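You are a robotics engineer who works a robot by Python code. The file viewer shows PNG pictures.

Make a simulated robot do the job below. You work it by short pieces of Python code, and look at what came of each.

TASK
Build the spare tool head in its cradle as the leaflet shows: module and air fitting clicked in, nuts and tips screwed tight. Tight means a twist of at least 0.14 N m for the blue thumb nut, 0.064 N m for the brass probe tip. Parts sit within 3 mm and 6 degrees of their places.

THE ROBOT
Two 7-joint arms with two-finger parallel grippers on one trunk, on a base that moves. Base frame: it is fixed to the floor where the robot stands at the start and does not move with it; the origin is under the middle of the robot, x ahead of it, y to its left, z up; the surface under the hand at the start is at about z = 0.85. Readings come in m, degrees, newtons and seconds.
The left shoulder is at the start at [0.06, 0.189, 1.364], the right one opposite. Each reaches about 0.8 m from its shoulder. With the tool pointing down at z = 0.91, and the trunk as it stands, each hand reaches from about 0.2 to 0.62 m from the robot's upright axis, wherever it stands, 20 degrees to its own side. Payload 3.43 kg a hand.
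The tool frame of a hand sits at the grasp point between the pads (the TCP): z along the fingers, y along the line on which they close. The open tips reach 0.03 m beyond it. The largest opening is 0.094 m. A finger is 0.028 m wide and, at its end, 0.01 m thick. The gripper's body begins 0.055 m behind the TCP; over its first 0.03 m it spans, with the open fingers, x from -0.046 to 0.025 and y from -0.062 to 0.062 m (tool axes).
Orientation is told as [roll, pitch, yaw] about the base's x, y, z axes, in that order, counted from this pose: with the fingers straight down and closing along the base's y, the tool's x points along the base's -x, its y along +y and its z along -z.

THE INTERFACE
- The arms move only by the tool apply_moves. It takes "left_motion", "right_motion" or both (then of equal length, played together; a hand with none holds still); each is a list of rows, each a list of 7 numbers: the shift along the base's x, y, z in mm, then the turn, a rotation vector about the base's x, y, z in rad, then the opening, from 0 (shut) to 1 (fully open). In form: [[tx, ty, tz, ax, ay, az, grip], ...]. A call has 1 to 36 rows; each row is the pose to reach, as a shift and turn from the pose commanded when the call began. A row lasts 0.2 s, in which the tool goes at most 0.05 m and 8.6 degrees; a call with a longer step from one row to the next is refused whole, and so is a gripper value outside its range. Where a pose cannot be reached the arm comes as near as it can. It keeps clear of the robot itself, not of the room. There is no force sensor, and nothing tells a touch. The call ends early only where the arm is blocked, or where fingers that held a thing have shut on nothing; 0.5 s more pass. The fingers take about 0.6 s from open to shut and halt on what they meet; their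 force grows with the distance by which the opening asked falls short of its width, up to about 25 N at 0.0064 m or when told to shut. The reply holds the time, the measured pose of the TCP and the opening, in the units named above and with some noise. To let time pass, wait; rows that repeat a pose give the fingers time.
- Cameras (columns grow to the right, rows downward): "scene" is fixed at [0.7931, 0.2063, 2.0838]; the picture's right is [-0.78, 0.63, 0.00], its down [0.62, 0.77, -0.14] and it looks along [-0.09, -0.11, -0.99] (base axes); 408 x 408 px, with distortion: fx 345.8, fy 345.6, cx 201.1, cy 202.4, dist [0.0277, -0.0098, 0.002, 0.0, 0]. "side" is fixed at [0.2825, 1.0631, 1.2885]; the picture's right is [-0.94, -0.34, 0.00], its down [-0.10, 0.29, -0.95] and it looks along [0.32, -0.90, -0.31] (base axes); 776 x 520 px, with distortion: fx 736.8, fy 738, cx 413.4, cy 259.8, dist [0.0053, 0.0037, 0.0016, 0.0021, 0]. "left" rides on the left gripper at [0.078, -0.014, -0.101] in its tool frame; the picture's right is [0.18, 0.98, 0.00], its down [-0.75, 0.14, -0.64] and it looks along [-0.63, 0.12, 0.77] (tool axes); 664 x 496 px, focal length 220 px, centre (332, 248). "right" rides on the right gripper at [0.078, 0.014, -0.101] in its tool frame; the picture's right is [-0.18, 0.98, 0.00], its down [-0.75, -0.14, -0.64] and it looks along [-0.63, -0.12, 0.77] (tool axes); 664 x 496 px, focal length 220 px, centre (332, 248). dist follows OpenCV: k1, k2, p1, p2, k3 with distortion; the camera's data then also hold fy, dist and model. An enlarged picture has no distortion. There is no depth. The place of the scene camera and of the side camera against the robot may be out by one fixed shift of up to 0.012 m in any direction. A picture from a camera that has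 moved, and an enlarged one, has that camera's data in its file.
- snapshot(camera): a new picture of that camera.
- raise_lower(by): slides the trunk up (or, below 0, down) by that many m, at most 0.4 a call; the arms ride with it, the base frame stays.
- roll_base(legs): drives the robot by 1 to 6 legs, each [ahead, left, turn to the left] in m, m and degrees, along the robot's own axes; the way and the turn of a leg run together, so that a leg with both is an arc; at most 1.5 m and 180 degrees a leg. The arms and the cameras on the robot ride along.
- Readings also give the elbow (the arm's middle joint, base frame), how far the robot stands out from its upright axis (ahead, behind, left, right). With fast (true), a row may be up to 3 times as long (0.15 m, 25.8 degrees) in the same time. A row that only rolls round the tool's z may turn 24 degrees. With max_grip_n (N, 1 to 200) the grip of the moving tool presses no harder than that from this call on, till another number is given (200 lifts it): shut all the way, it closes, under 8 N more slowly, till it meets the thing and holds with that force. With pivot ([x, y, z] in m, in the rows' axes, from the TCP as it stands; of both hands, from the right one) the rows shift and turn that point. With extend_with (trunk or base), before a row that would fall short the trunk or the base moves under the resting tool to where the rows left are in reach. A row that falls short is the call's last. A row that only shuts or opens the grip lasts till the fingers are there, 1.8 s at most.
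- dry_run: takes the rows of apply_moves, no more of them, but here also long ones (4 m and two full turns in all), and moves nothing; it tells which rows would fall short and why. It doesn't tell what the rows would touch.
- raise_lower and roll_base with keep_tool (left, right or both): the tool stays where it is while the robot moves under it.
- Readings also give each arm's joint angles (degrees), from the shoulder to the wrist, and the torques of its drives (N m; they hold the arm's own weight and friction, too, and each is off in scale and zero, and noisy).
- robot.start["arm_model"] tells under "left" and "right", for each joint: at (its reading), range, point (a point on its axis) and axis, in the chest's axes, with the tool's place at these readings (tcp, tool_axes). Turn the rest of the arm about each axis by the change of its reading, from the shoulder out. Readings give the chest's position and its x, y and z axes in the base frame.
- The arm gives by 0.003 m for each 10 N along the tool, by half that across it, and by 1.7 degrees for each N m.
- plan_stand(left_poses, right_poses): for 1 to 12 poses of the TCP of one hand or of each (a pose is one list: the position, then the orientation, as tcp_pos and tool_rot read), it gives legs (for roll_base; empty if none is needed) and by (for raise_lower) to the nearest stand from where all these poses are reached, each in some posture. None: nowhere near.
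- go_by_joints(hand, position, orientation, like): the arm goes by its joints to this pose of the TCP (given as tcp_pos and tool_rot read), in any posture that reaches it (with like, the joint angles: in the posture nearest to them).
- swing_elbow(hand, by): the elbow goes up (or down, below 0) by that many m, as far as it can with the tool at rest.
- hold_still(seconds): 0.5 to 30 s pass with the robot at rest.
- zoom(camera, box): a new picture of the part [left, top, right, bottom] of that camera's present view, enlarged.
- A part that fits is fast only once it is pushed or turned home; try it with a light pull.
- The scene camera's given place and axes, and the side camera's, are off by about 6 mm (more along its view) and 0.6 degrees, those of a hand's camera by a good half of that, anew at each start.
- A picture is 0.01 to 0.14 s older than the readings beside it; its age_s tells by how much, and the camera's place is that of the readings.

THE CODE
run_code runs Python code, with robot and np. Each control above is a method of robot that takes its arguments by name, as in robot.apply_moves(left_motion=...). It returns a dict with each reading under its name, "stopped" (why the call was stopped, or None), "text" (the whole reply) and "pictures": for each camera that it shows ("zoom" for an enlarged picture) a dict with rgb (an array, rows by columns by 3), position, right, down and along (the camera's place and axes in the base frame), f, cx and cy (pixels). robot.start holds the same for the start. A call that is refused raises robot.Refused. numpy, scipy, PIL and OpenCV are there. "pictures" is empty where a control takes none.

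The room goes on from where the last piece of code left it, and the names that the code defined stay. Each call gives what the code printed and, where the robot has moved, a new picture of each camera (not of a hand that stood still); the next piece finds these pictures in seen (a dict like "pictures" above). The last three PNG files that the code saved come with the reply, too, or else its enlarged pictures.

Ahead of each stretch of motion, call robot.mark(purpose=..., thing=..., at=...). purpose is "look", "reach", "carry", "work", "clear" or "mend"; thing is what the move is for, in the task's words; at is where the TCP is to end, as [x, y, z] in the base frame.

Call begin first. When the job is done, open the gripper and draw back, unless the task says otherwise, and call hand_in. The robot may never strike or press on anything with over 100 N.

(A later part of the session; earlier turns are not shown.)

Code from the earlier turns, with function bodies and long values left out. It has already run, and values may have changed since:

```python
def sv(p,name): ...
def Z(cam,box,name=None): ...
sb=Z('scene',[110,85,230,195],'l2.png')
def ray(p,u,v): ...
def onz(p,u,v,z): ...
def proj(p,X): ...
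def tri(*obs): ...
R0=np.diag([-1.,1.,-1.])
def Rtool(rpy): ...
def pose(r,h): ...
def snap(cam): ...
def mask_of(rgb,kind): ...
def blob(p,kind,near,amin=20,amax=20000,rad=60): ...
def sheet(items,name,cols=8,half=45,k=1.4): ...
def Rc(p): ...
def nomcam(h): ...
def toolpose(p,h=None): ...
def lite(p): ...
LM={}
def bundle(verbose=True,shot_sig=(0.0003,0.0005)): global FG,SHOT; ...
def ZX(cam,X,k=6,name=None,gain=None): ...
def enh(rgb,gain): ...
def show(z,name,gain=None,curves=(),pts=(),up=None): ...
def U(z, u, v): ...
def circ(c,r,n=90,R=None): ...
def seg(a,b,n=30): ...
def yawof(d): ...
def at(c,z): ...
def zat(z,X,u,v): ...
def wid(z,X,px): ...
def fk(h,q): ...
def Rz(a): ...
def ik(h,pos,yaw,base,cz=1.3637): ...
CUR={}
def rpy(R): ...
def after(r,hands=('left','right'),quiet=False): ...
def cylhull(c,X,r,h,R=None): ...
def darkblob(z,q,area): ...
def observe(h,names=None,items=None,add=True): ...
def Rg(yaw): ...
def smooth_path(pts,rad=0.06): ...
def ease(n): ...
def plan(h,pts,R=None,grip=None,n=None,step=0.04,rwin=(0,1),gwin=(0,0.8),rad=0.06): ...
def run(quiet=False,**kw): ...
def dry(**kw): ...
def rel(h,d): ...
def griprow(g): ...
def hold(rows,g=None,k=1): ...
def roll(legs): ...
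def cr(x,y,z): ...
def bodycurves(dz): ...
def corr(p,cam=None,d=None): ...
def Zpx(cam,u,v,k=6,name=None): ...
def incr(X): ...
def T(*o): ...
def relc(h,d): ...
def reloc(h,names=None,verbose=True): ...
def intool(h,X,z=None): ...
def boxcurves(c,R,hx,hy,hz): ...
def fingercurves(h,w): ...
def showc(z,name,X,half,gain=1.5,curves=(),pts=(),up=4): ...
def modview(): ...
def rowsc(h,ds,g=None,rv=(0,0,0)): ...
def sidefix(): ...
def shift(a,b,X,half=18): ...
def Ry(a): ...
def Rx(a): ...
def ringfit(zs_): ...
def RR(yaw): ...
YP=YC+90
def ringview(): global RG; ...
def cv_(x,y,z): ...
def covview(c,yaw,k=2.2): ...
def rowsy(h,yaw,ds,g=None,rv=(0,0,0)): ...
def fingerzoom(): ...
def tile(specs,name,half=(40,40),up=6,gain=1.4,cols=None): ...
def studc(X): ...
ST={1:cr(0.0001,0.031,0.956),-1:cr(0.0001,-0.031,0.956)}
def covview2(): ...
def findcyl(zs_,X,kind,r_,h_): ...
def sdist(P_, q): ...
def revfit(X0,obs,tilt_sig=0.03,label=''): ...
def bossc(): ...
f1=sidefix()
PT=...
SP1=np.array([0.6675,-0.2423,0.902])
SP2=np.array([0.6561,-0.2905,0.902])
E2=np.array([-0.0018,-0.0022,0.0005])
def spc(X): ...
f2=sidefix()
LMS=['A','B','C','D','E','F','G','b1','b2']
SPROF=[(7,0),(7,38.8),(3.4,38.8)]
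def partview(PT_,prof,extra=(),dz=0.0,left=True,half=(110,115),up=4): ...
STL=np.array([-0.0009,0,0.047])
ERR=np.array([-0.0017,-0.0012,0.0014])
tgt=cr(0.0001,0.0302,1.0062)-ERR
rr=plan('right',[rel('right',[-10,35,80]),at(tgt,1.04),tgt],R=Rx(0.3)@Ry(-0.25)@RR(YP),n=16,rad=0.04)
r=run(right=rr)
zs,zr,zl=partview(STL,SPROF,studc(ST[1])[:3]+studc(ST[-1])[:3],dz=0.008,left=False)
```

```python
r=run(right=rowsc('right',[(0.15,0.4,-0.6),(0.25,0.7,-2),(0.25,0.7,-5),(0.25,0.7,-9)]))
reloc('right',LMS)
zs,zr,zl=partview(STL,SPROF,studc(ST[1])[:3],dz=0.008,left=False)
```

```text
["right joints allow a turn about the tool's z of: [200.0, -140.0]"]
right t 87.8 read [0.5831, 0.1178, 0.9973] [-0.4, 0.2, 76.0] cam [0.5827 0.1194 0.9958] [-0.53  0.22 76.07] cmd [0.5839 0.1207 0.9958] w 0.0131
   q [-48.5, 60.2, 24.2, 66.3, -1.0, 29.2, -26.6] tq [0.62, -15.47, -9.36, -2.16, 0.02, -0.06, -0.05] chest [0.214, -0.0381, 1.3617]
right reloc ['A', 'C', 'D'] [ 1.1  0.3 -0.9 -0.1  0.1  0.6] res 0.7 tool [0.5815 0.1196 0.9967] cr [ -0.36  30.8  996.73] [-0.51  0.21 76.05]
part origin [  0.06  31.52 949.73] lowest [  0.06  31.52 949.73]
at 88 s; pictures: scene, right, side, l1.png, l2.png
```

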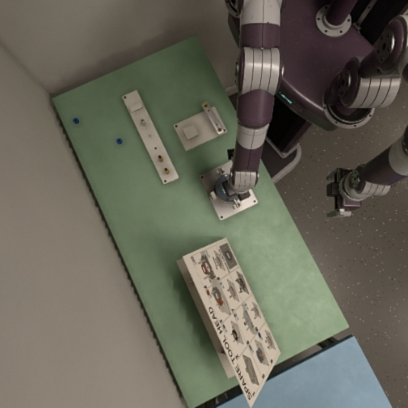

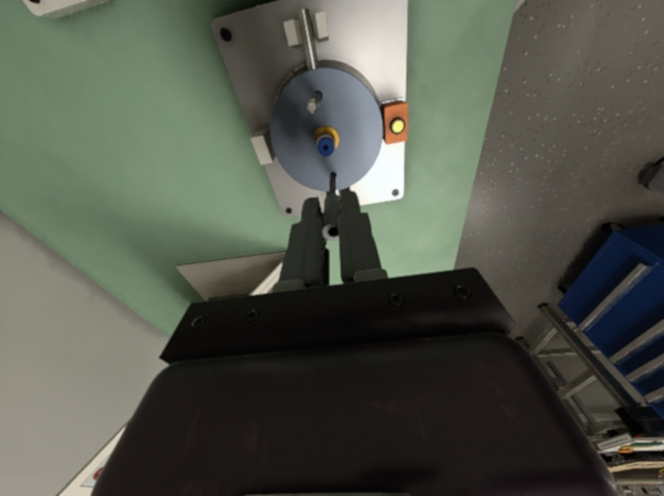

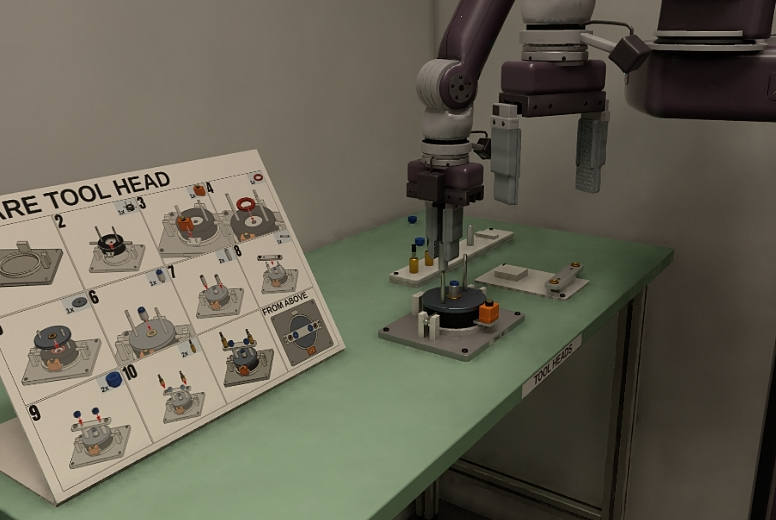

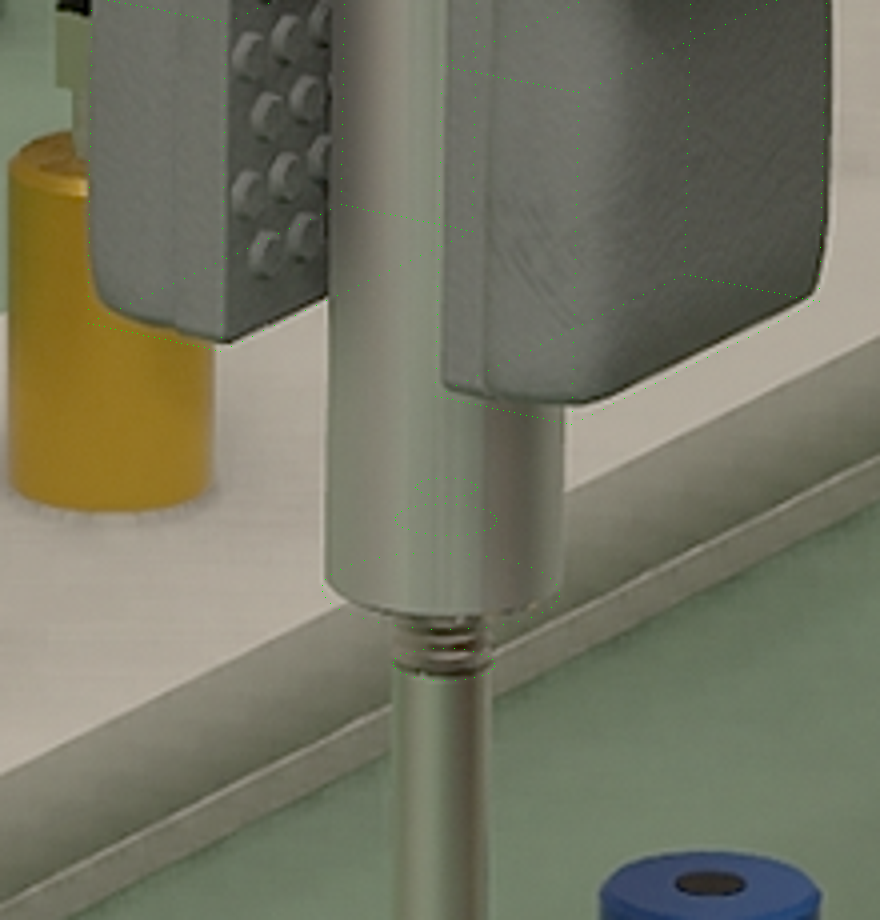

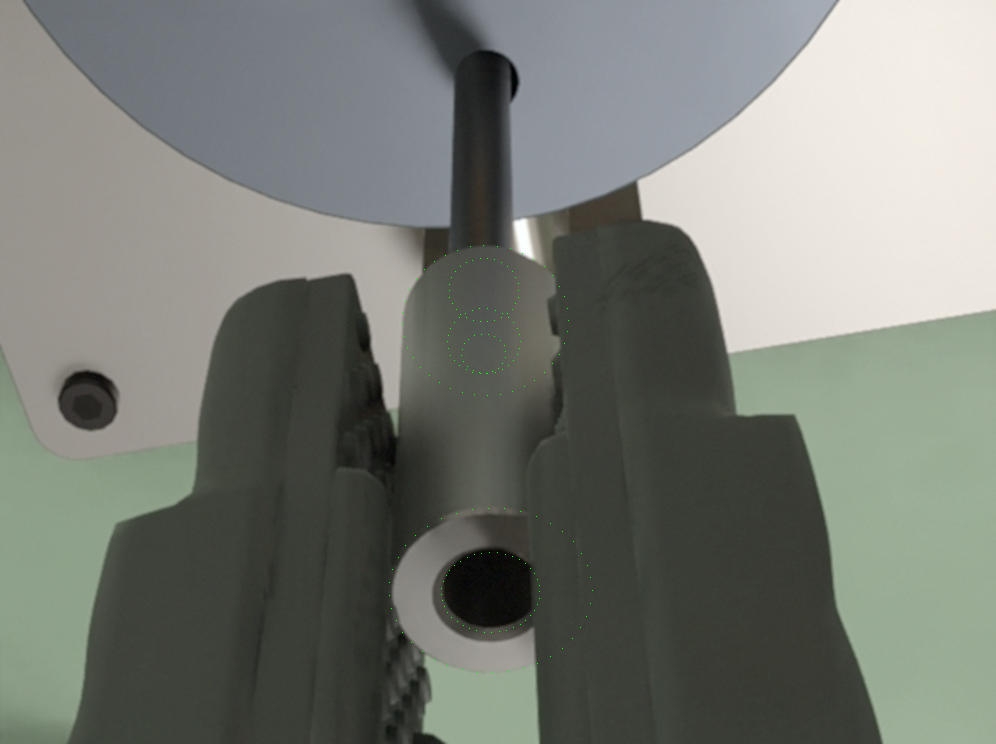

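```python
r=run(right=plan('right',[relc('right',[0.2,0.2,-50.5])],n=8))
reloc('right',LMS)
zs,zr,zl=partview(STL,SPROF,studc(ST[1])[:3],dz=0.018,left=False)
```

```text
["right joints allow a turn about the tool's z of: [200.0, -140.0]"]
right t 89.7 read [0.5818, 0.1181, 0.9457] [-0.5, -0.2, 76.0] cam [0.5828 0.118  0.9463] [-0.56 -0.1  76.01] cmd [0.5841 0.1209 0.9453] w 0.0131
   q [-48.4, 69.1, 23.4, 59.9, -0.9, 27.1, -26.8] tq [0.58, -15.88, -9.44, -2.42, -0.04, -0.25, -0.05] chest [0.2137, -0.0382, 1.3617]
right reloc ['A', 'C', 'D'] [ 0.9  0.5  0.3 -0.2  0.5 -0. ] res 0.4 tool [0.5822 0.119  0.9464] cr [  0.5   30.4  946.37] [-0.54 -0.12 76.03]
part origin [  0.95  31.39 899.38] lowest [  0.95  31.39 899.38]
at 90 s; pictures: scene, right, side, l1.png, l2.png
```

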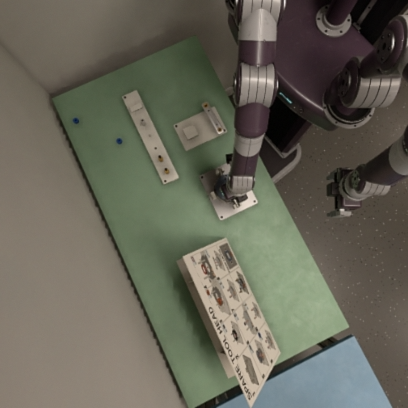

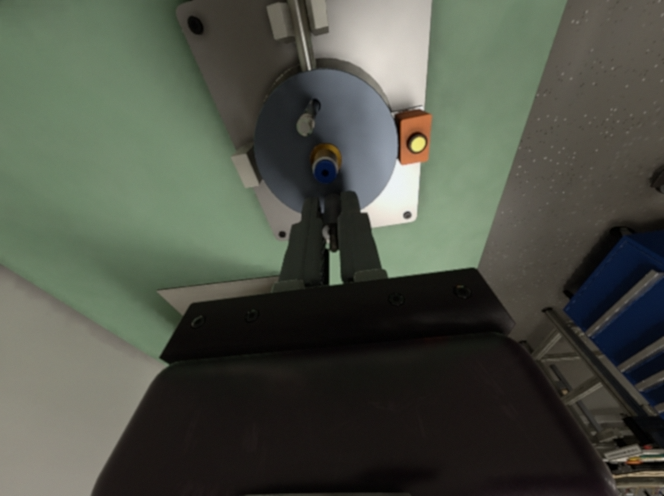

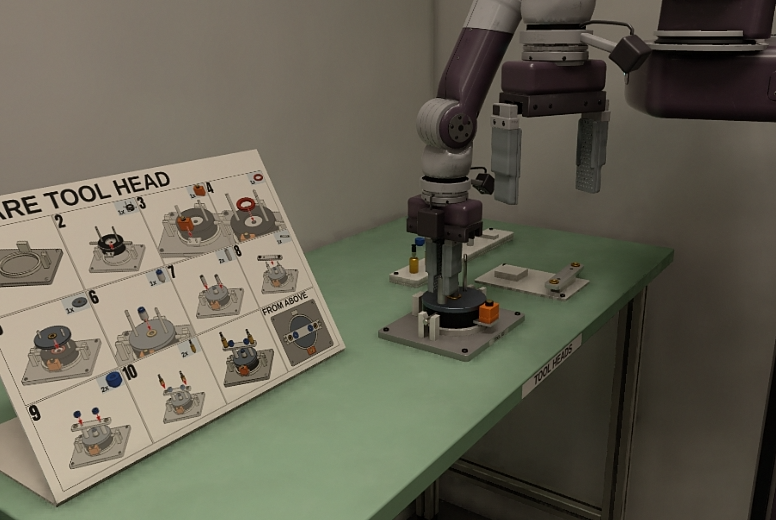

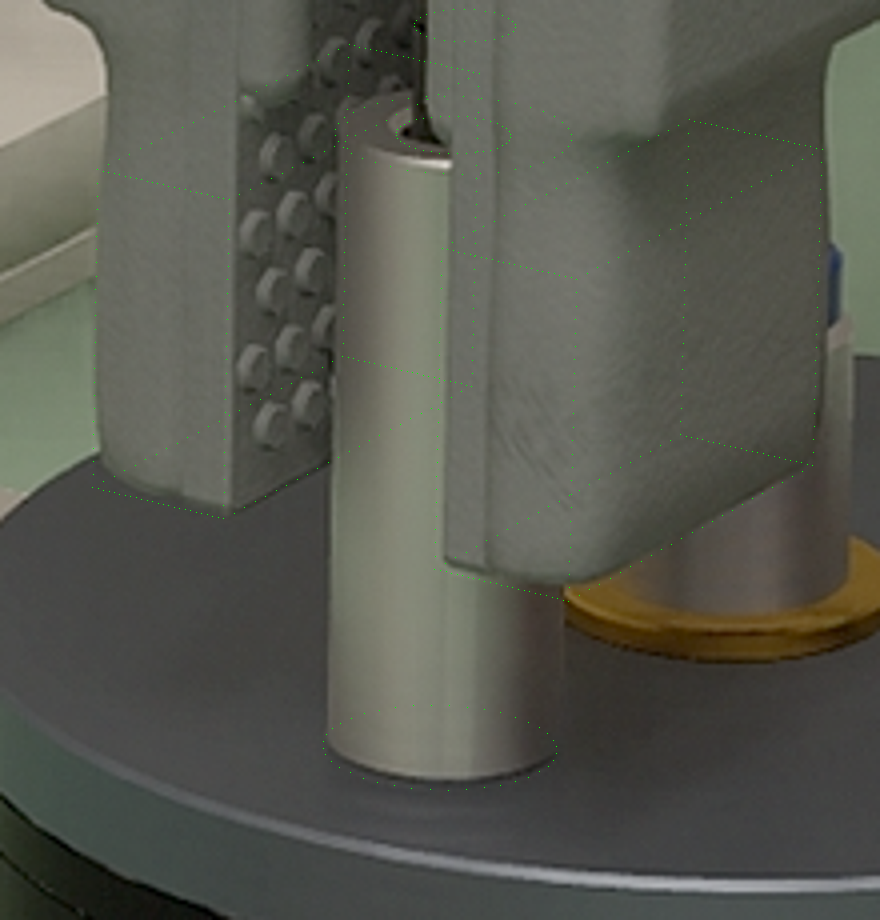

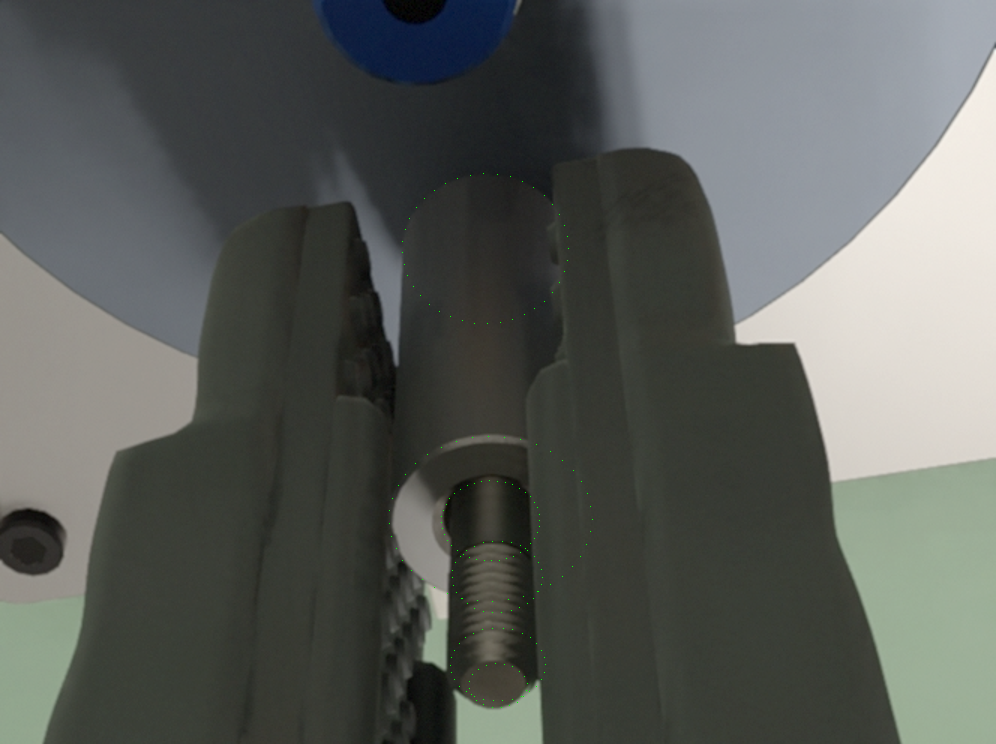

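```python
robot.mark(purpose='clear',thing='first spacer',at=list(cr(0,0.031,1.02)))
r=run(right=griprow(0.3),quiet=True)
robot.mark(purpose='reach',thing='second spacer',at=list(at(SP2,0.910)))
E2=np.array([-0.0024,-0.0022,0.0015])
rr=plan('right',[relc('right',[1,0,76]),at(SP2-E2,1.005),at(SP2-E2,0.936)],R=Rx(0.2)@RR(YP),rad=0.04);print(len(rr))
r=run(right=rr)
reloc('right',LMS)
zr=ZX('right',SP2,4);show(zr,'l2.png',1.5,spc(SP2));print(intool('right',SP2)*1000)
zs=showc(ZX('side',SP2,6),'l1.png',SP2,(140,130),1.5,spc(SP2)+fingercurves('right',r['right_grip_width']))
```

```text
["right joints allow a turn about the tool's z of: [200.0, -140.0]"]
18
["right joints allow a turn about the tool's z of: [250.0, -80.0]"]
right t 94.9 read [0.6554, -0.29, 0.9376] [-0.2, -0.1, 76.0] cam [ 0.6552 -0.2898  0.9381] [-0.17 -0.02 76.  ] cmd [ 0.6585 -0.2883  0.936 ] w 0.0281
   q [9.3, 60.4, 31.7, 76.2, 0.5, 11.4, -85.7] tq [0.3, -13.68, -7.84, -1.0, -0.01, -0.01, -0.03] chest [0.2151, -0.0388, 1.3637]
right reloc ['b1', 'b2'] [ 0.1 -0.4  0.7 -0.1  0.1 -0.4] res 0.7 tool [ 0.6552 -0.2897  0.9373] cr [ 168.79 -349.06  937.32] [-0.19 -0.02 76.02]
[ 0.6051 -0.9786 35.3263]
at 95 s; pictures: scene, right, side, l2.png, l1.png
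```

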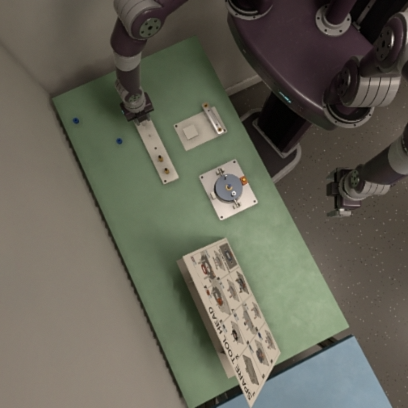

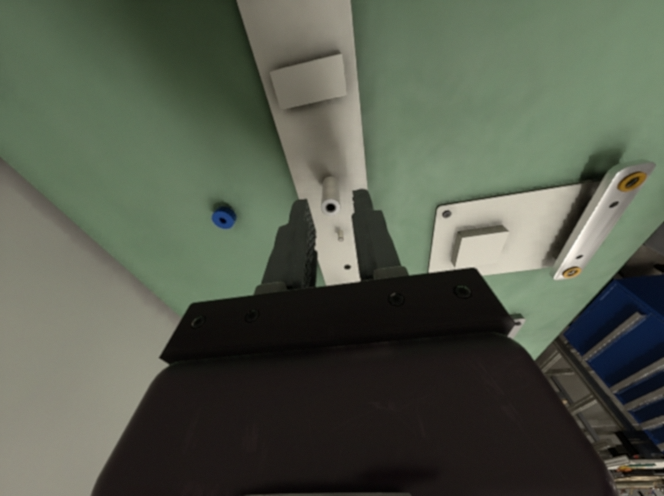

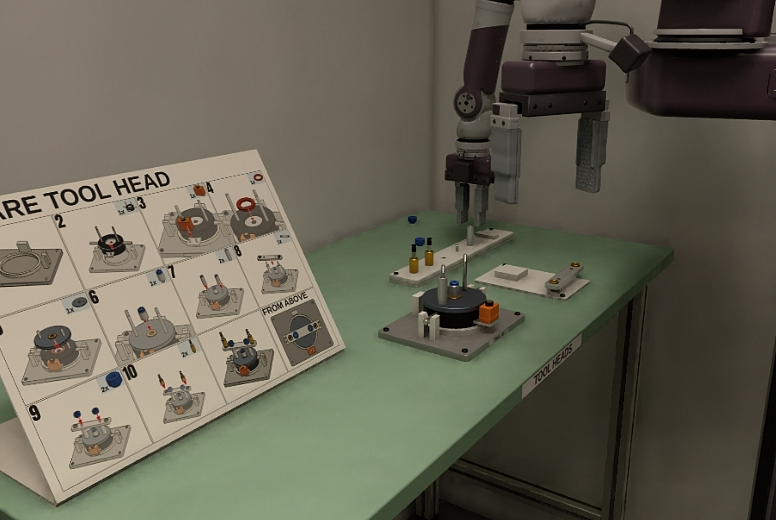

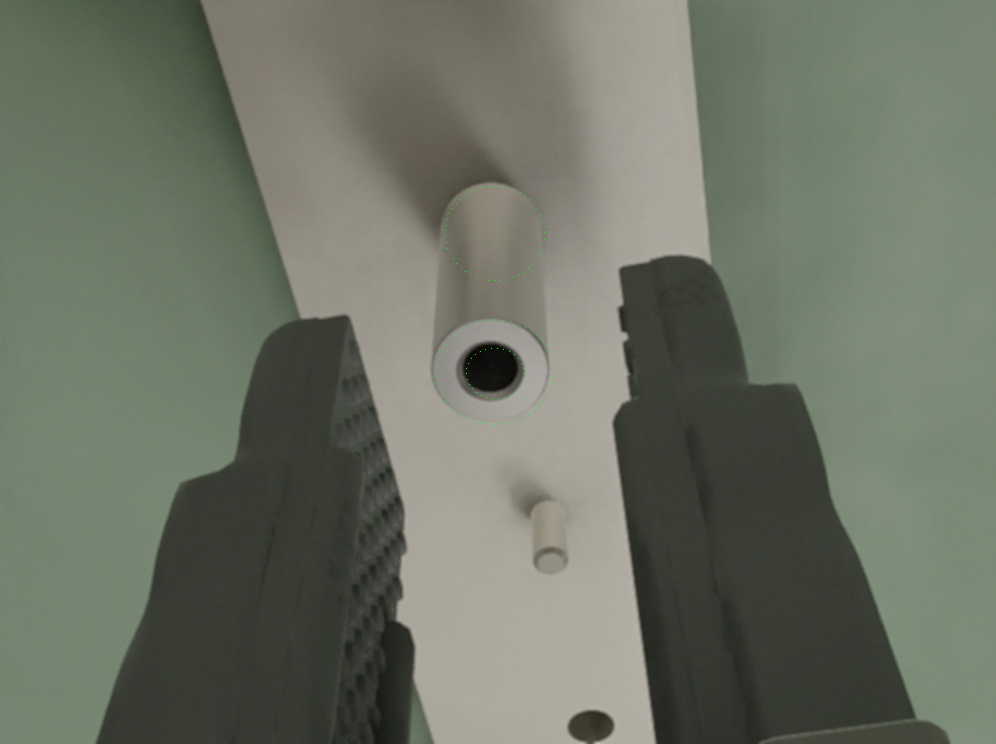

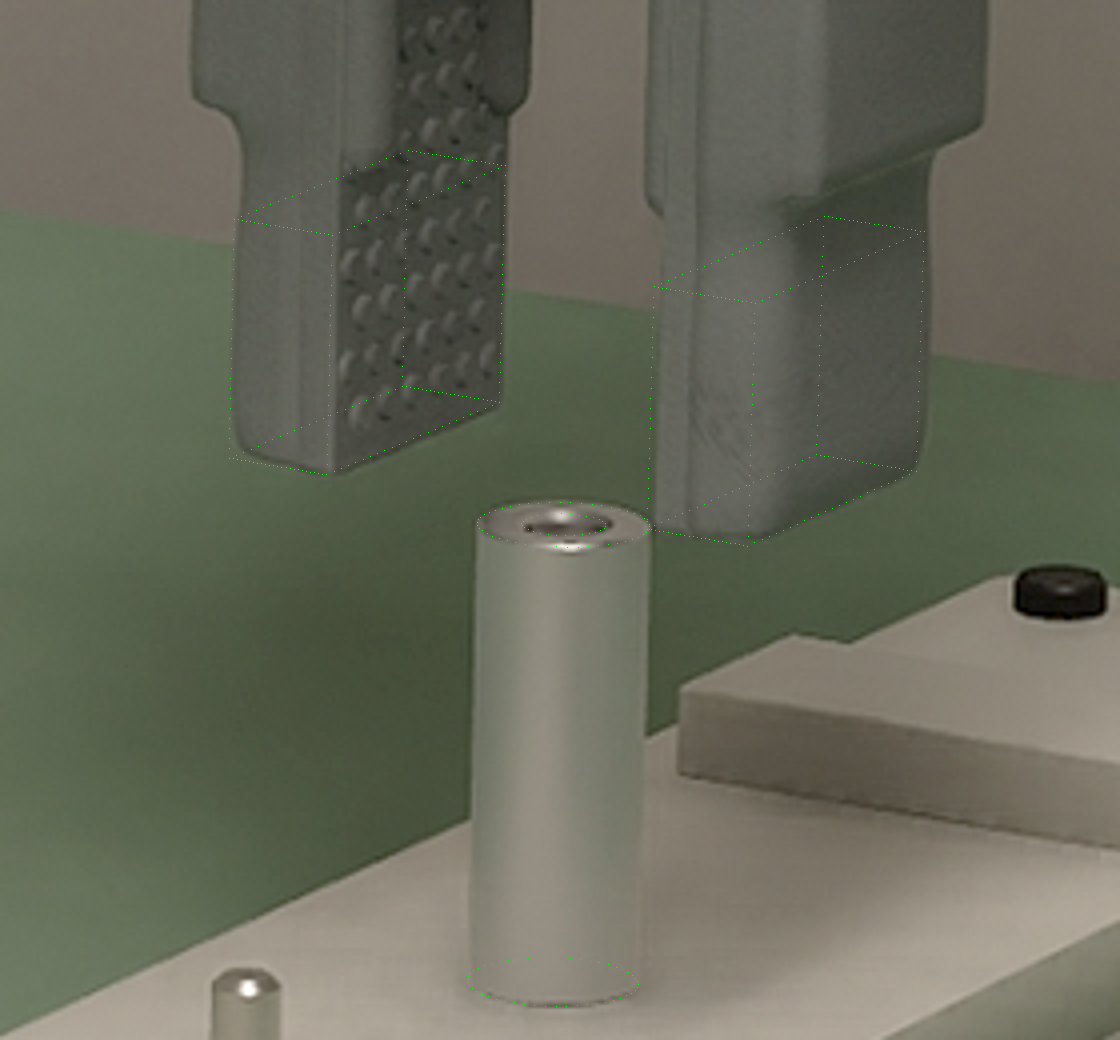

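```python
r=run(right=hold(plan('right',[relc('right',[1.2,-0.3,-27.1])],n=5),0),max_grip_n=15)
robot.mark(purpose='carry',thing='second spacer',at=list(cr(0,-0.031,0.946)))
STL=np.array([0,0,0.047]);ERR=np.array([-0.002,-0.0014,0.001])
tgt=cr(0.0002,-0.031,1.0065)-ERR
rr=plan('right',[rel('right',[0,0,45]),rel('right',[-10,40,120]),at(tgt,1.04),tgt],R=Rx(0.45)@Ry(-0.25)@RR(YP),n=18,rad=0.035)
r=run(right=rr)
reloc('right',LMS)
zs,zr,zl=partview(STL,SPROF,studc(ST[-1])[:3],dz=0.013,left=False,half=(110,125))
```

```text
["right joints allow a turn about the tool's z of: [250.0, -80.0]"]
right t 97.8 read [0.6567, -0.2913, 0.9098] [-0.3, 0.2, 76.0] cam [ 0.6565 -0.2906  0.9086] [-0.23  0.24 76.  ] cmd [ 0.6596 -0.2889  0.9089] w 0.0133
   q [9.2, 66.2, 30.8, 71.4, -1.0, 11.3, -84.2] tq [0.75, -13.92, -8.14, -1.71, -0.02, -0.42, -0.01] chest [0.2151, -0.0386, 1.3637]
["right joints allow a turn about the tool's z of: [200.0, -140.0]"]
right t 102.5 read [0.5668, 0.0586, 1.0073] [-0.3, 0.0, 75.9] cam [0.5665 0.0596 1.0063] [-0.31  0.   75.95] cmd [0.5693 0.0608 1.0055] w 0.0133
   q [-44.5, 50.4, 30.2, 79.8, -0.8, 19.3, -30.7] tq [0.53, -13.8, -8.8, -1.62, 0.0, 0.02, -0.07] chest [0.214, -0.0391, 1.3627]
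right reloc ['A', 'B', 'C', 'F'] [ 0.   0.4 -0.2 -0.2  0.1 -0.2] res 0.9 tool [0.5666 0.0598 1.0067] cr [  -0.55  -30.77 1006.74] [-0.32 -0.01 75.96]
part origin [ -0.29 -30.76 959.74] lowest [ -0.29 -30.76 959.74]
at 103 s; pictures: scene, right, side, l1.png, l2.png
```

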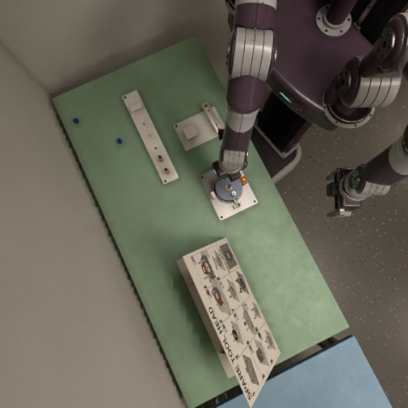

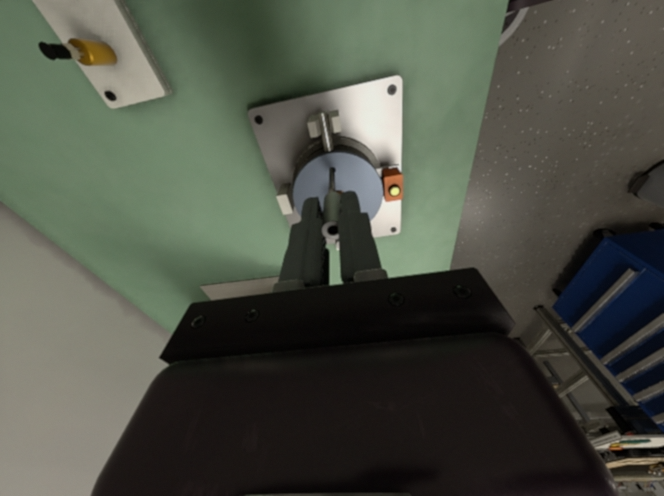

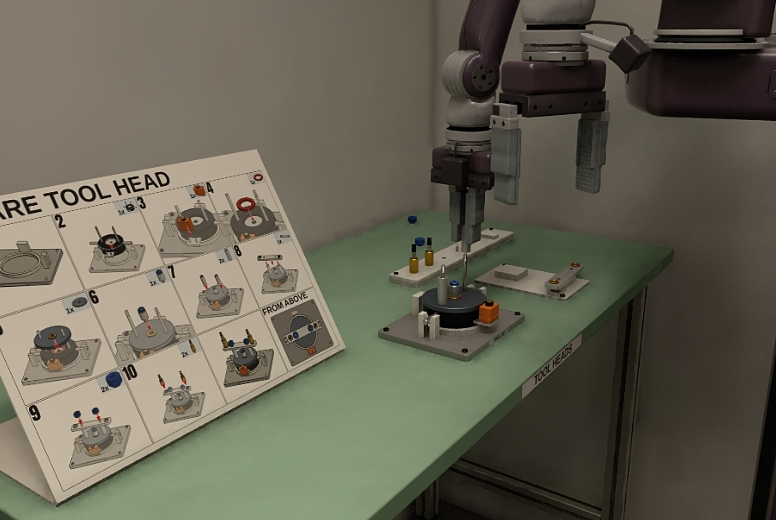

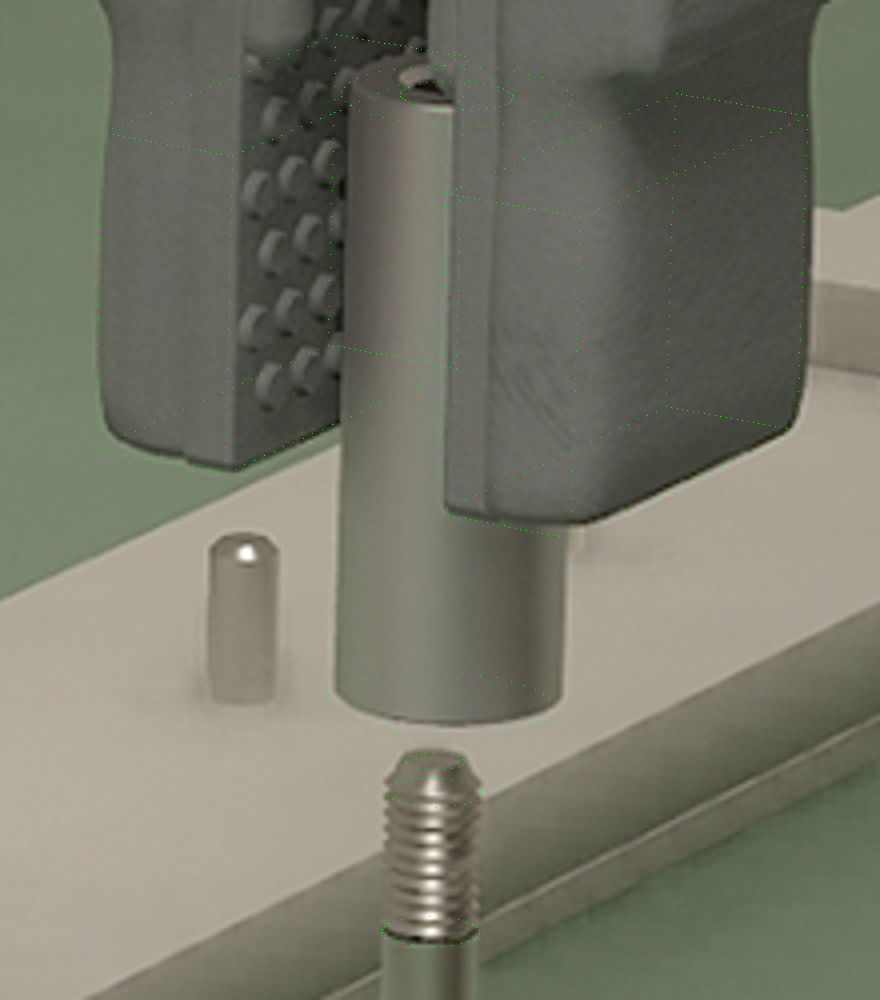

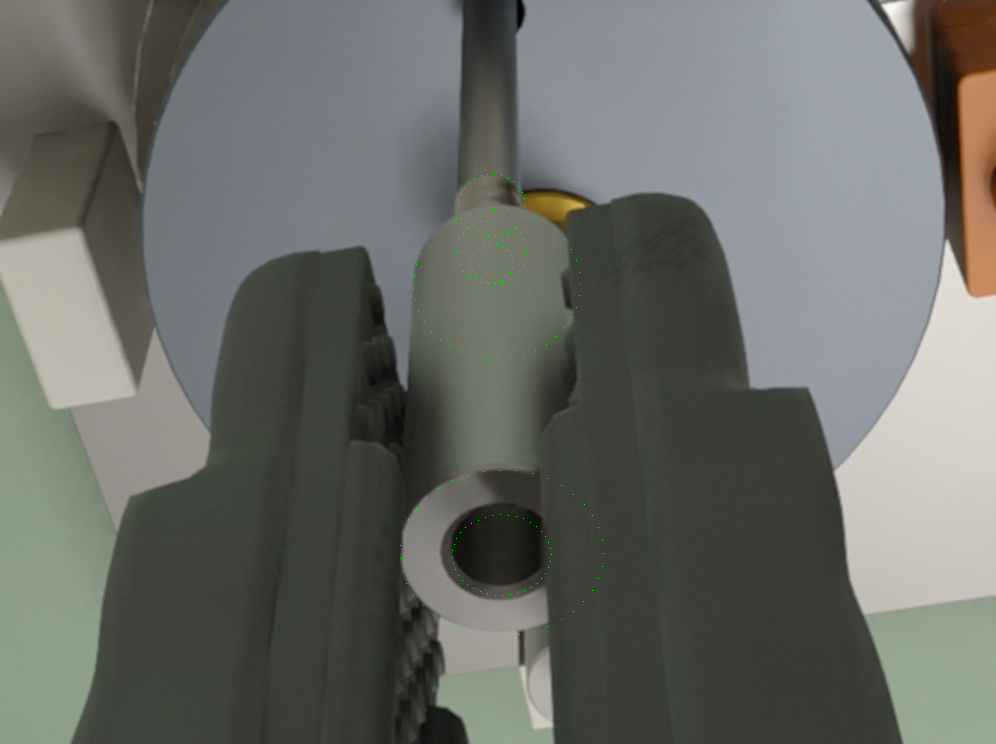

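```python
STL=np.array([0.0004,0,0.0465])
r=run(right=rowsc('right',[(0.3,0.35,-0.8),(0.55,0.65,-2.5),(0.55,0.65,-5.5),(0.55,0.65,-10)]))
reloc('right',LMS)
zs,zr,zl=partview(STL,SPROF,studc(ST[-1])[:3],dz=0.008,left=False)
```

```text
["right joints allow a turn about the tool's z of: [200.0, -140.0]"]
right t 103.6 read [0.5677, 0.058, 0.9966] [-0.4, 0.1, 75.8] cam [0.5672 0.0589 0.9958] [-0.32  0.1  75.96] cmd [0.57   0.0613 0.9955] w 0.0133
   q [-44.3, 52.2, 30.2, 78.5, -0.8, 18.8, -30.9] tq [0.48, -14.1, -8.53, -1.43, -0.06, -0.07, -0.01] chest [0.214, -0.039, 1.3627]
right reloc ['A', 'B', 'C', 'F'] [-0.1  0.9 -0.  -0.5  0.1  0. ] res 0.7 tool [0.5676 0.0595 0.9965] cr [  0.48 -30.89 996.48] [-0.32  0.07 75.96]
part origin [  0.73 -31.34 949.98] lowest [  0.73 -31.34 949.98]
at 104 s; pictures: scene, right, side, l1.png, l2.png
```

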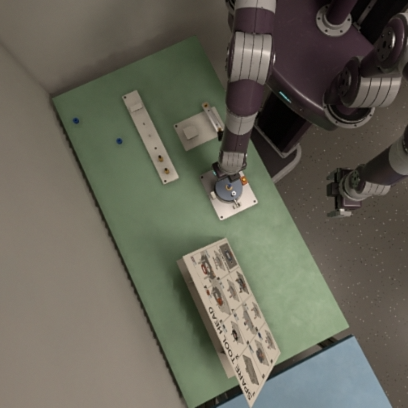

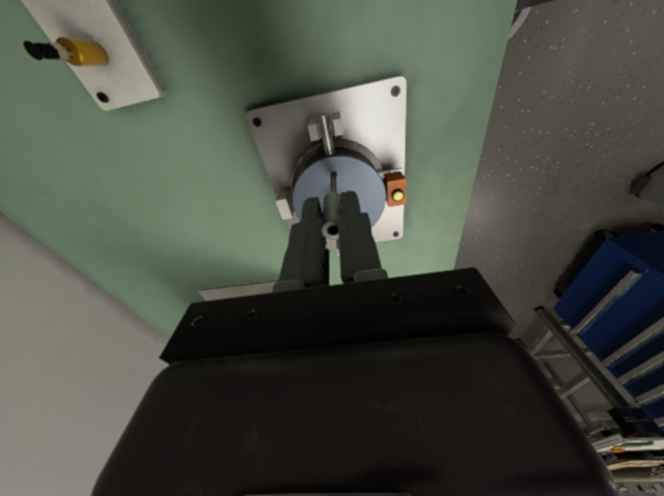

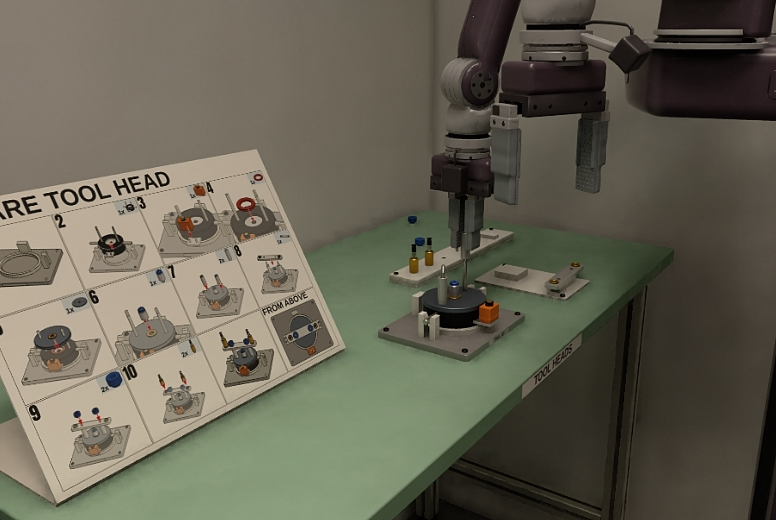

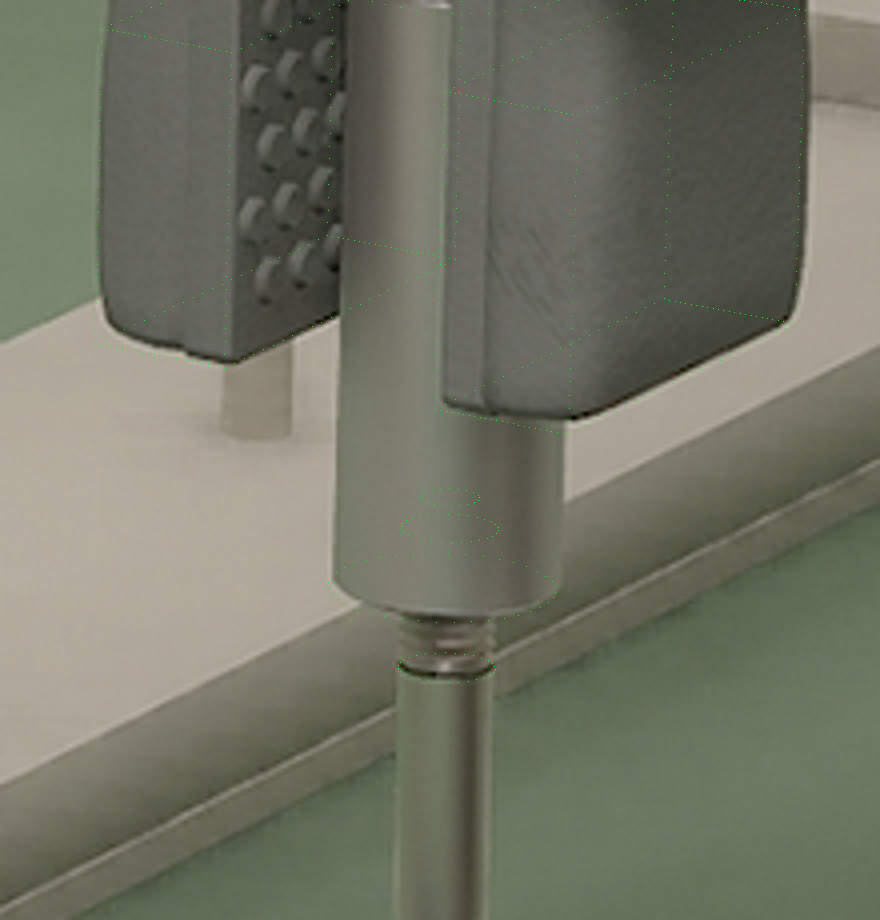

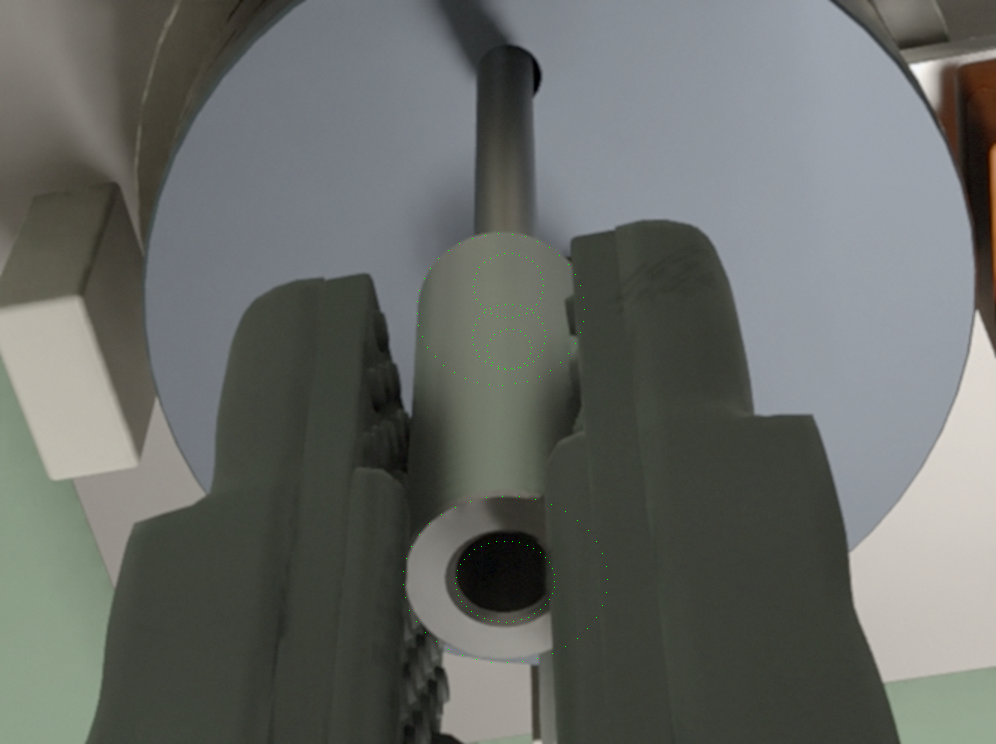

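```python
r=run(right=plan('right',[relc('right',[-0.2,0.3,-51.0])],n=8))
reloc('right',LMS)
zs,zr,zl=partview(STL,SPROF,studc(ST[-1])[:3],dz=0.018,left=False)
BAR=(LM['b1']+LM['b2'])/2;YB=yawof(LM['b1']-LM['b2']);print(BAR,YB)
E2=np.array([-0.0015,-0.002,0.001])
rr=plan('right',[relc('right',[0,0,72]),at(BAR-E2,0.99),at(BAR-E2,0.912)],R=Rx(0.2)@RR(YB+90),rad=0.035);dry(right=rr)
```

```text
["right joints allow a turn about the tool's z of: [200.0, -140.0]"]
right t 105.6 read [0.5683, 0.0591, 0.9466] [-0.4, 0.1, 75.8] cam [0.5692 0.0606 0.9457] [-0.41 -0.03 76.04] cmd [0.5699 0.0617 0.9445] w 0.0133
   q [-44.4, 61.5, 29.9, 71.7, -0.9, 16.6, -30.7] tq [0.52, -13.98, -8.31, -1.52, 0.01, -0.05, -0.04] chest [0.2141, -0.039, 1.3627]
right reloc ['A', 'B', 'C', 'F'] [ 1.  -1.  -0.6  0.1 -0.1  1.3] res 0.8 tool [0.5678 0.06   0.9455] cr [  0.61 -30.34 945.54] [-0.37 -0.03 75.98]
part origin [  0.9  -30.72 899.04] lowest [  0.9  -30.72 899.04]
[ 0.4486 -0.1483  0.8745] -11.022740108642063
every row is in reach
at 106 s; pictures: scene, right, side, l1.png, l2.png
```

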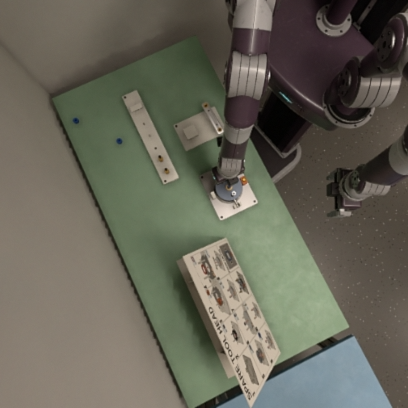

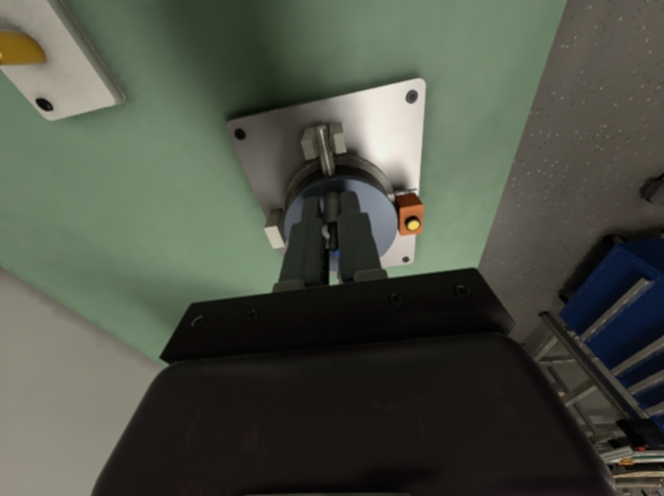

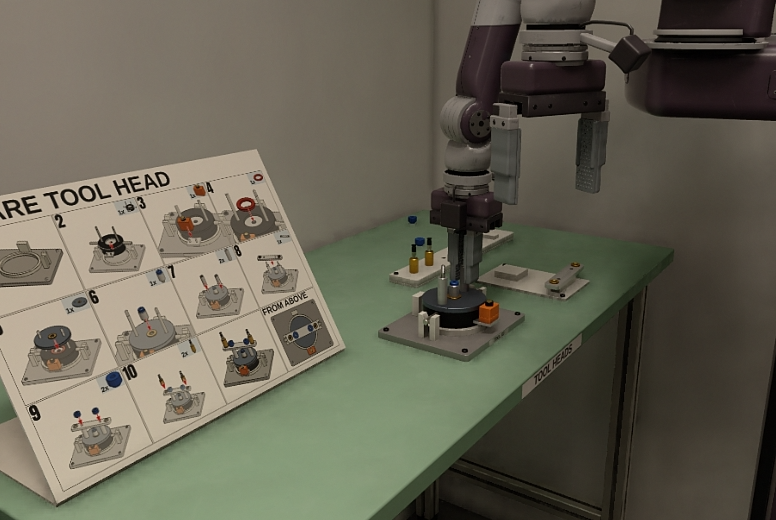

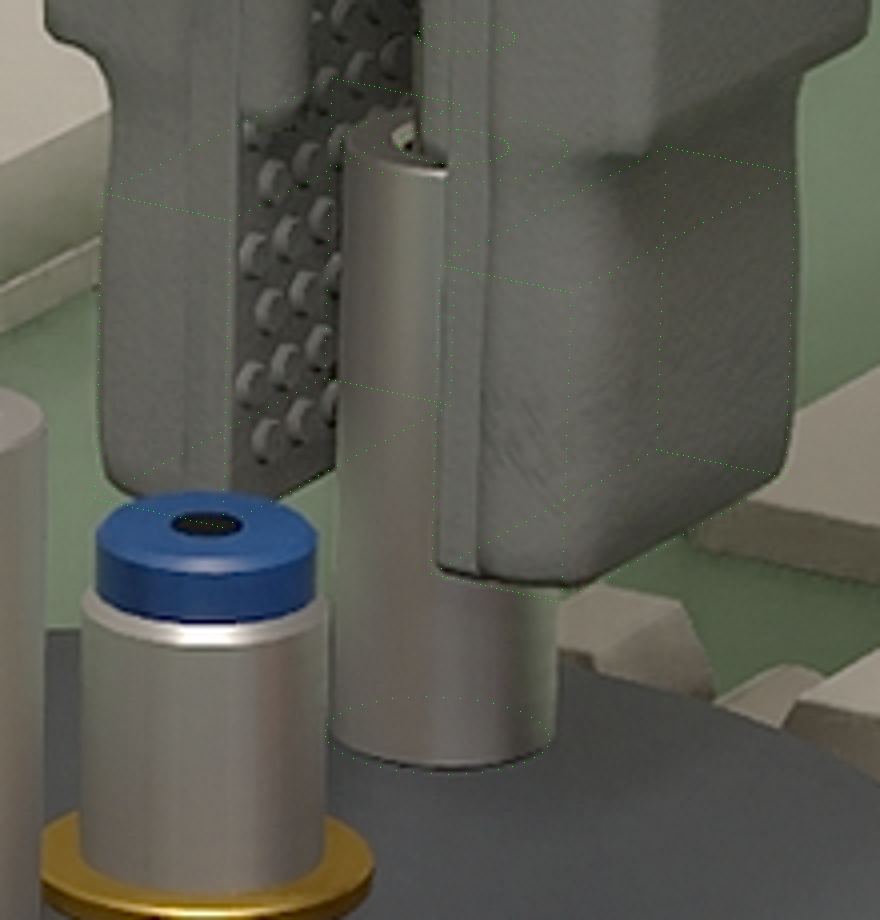

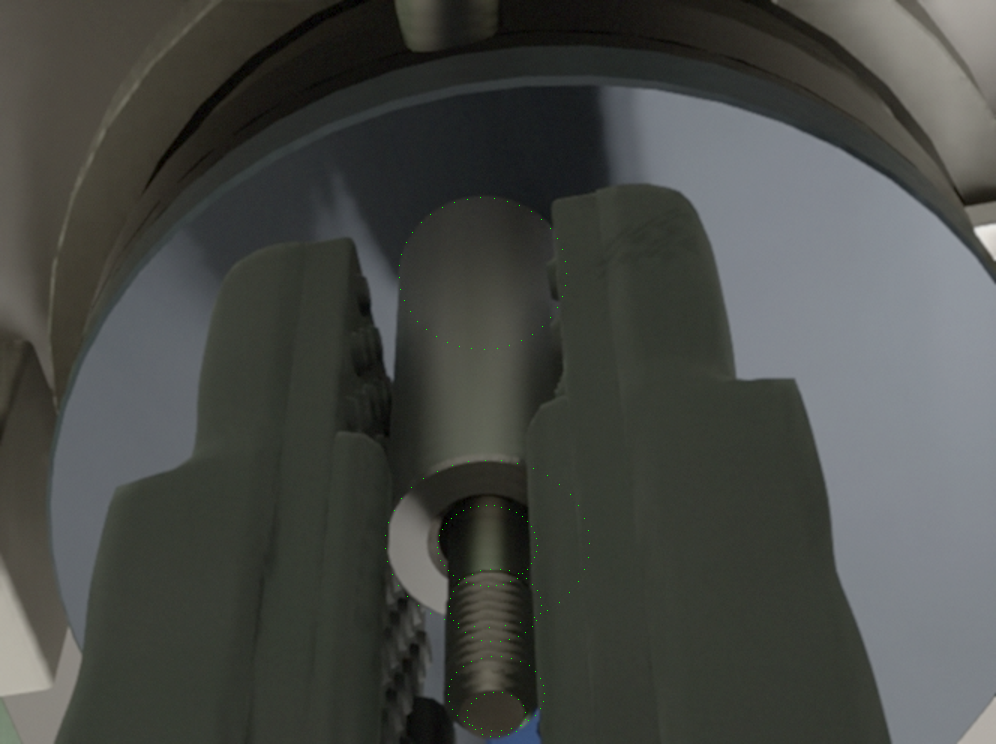

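```python
robot.mark(purpose='clear',thing='second spacer',at=list(cr(0,-0.031,1.015)))
r=run(right=griprow(0.42),quiet=True)
robot.mark(purpose='reach',thing='crossbar',at=list(at(BAR,0.892)))
rr=plan('right',[relc('right',[0,0,72]),at(BAR-E2,0.99),at(BAR-E2,0.912)],R=Rx(0.2)@RR(YB+90),rad=0.035)
r=run(right=rr)
reloc('right',LMS)
def barc(c,Rv):
    return boxcurves(c,Rv,0.012,0.0655,0.0035)+[circ(c+Rv@[0,s*0.031,0.0035],0.0034,24,Rv) for s in(1,-1)]+[circ(c+Rv@[0,s*0.0525,0.0065],0.008,40,Rv) for s in(1,-1)]
BC=at(BAR,0.8697)
zr=ZX('right',BC,2.5);show(zr,'l2.png',1.5,barc(BC,Rz(YB)));print(intool('right',BC)*1000)
zs=ZX('side',BC,6);show(zs,'l1.png',1.5,barc(BC,Rz(YB))+fingercurves('right',r['right_grip_width']))
fS=sidefix();zt=ZX('scene',cr(0,0,0.93),6)
ys=tile([(fS,ST[1],studc(ST[1])),(fS,ST[-1],studc(ST[-1])),(zt,ST[1],studc(ST[1])),(zt,ST[-1],studc(ST[-1]))],'l3.png',(30,30),7,cols=2)
```

```text
["right joints allow a turn about the tool's z of: [200.0, -140.0]"]
["right joints allow a turn about the tool's z of: [230.0, -120.0]"]
right t 109.7 read [0.4483, -0.1482, 0.9135] [-0.2, -0.2, 78.9] cam [ 0.448  -0.149   0.9127] [-0.11 -0.17 79.04] cmd [ 0.4501 -0.1463  0.912 ] w 0.0391
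   q [-24.3, 31.5, 85.1, 74.5, -0.1, -11.5, -54.5] tq [0.54, -7.43, -4.73, 1.03, -0.03, -0.05, -0.03] chest [0.2142, -0.039, 1.358]
right reloc ['b1', 'b2'] [ 0.3  0.8 -0.  -0.2 -0.   0.2] res 0.3 tool [ 0.4479 -0.1483  0.9132] cr [ -66.17 -261.23  913.18] [-0.11 -0.18 79.03]
[ 0.     -0.5268 43.4794]
at 110 s; pictures: scene, right, side, l2.png, l1.png, l3.png
```

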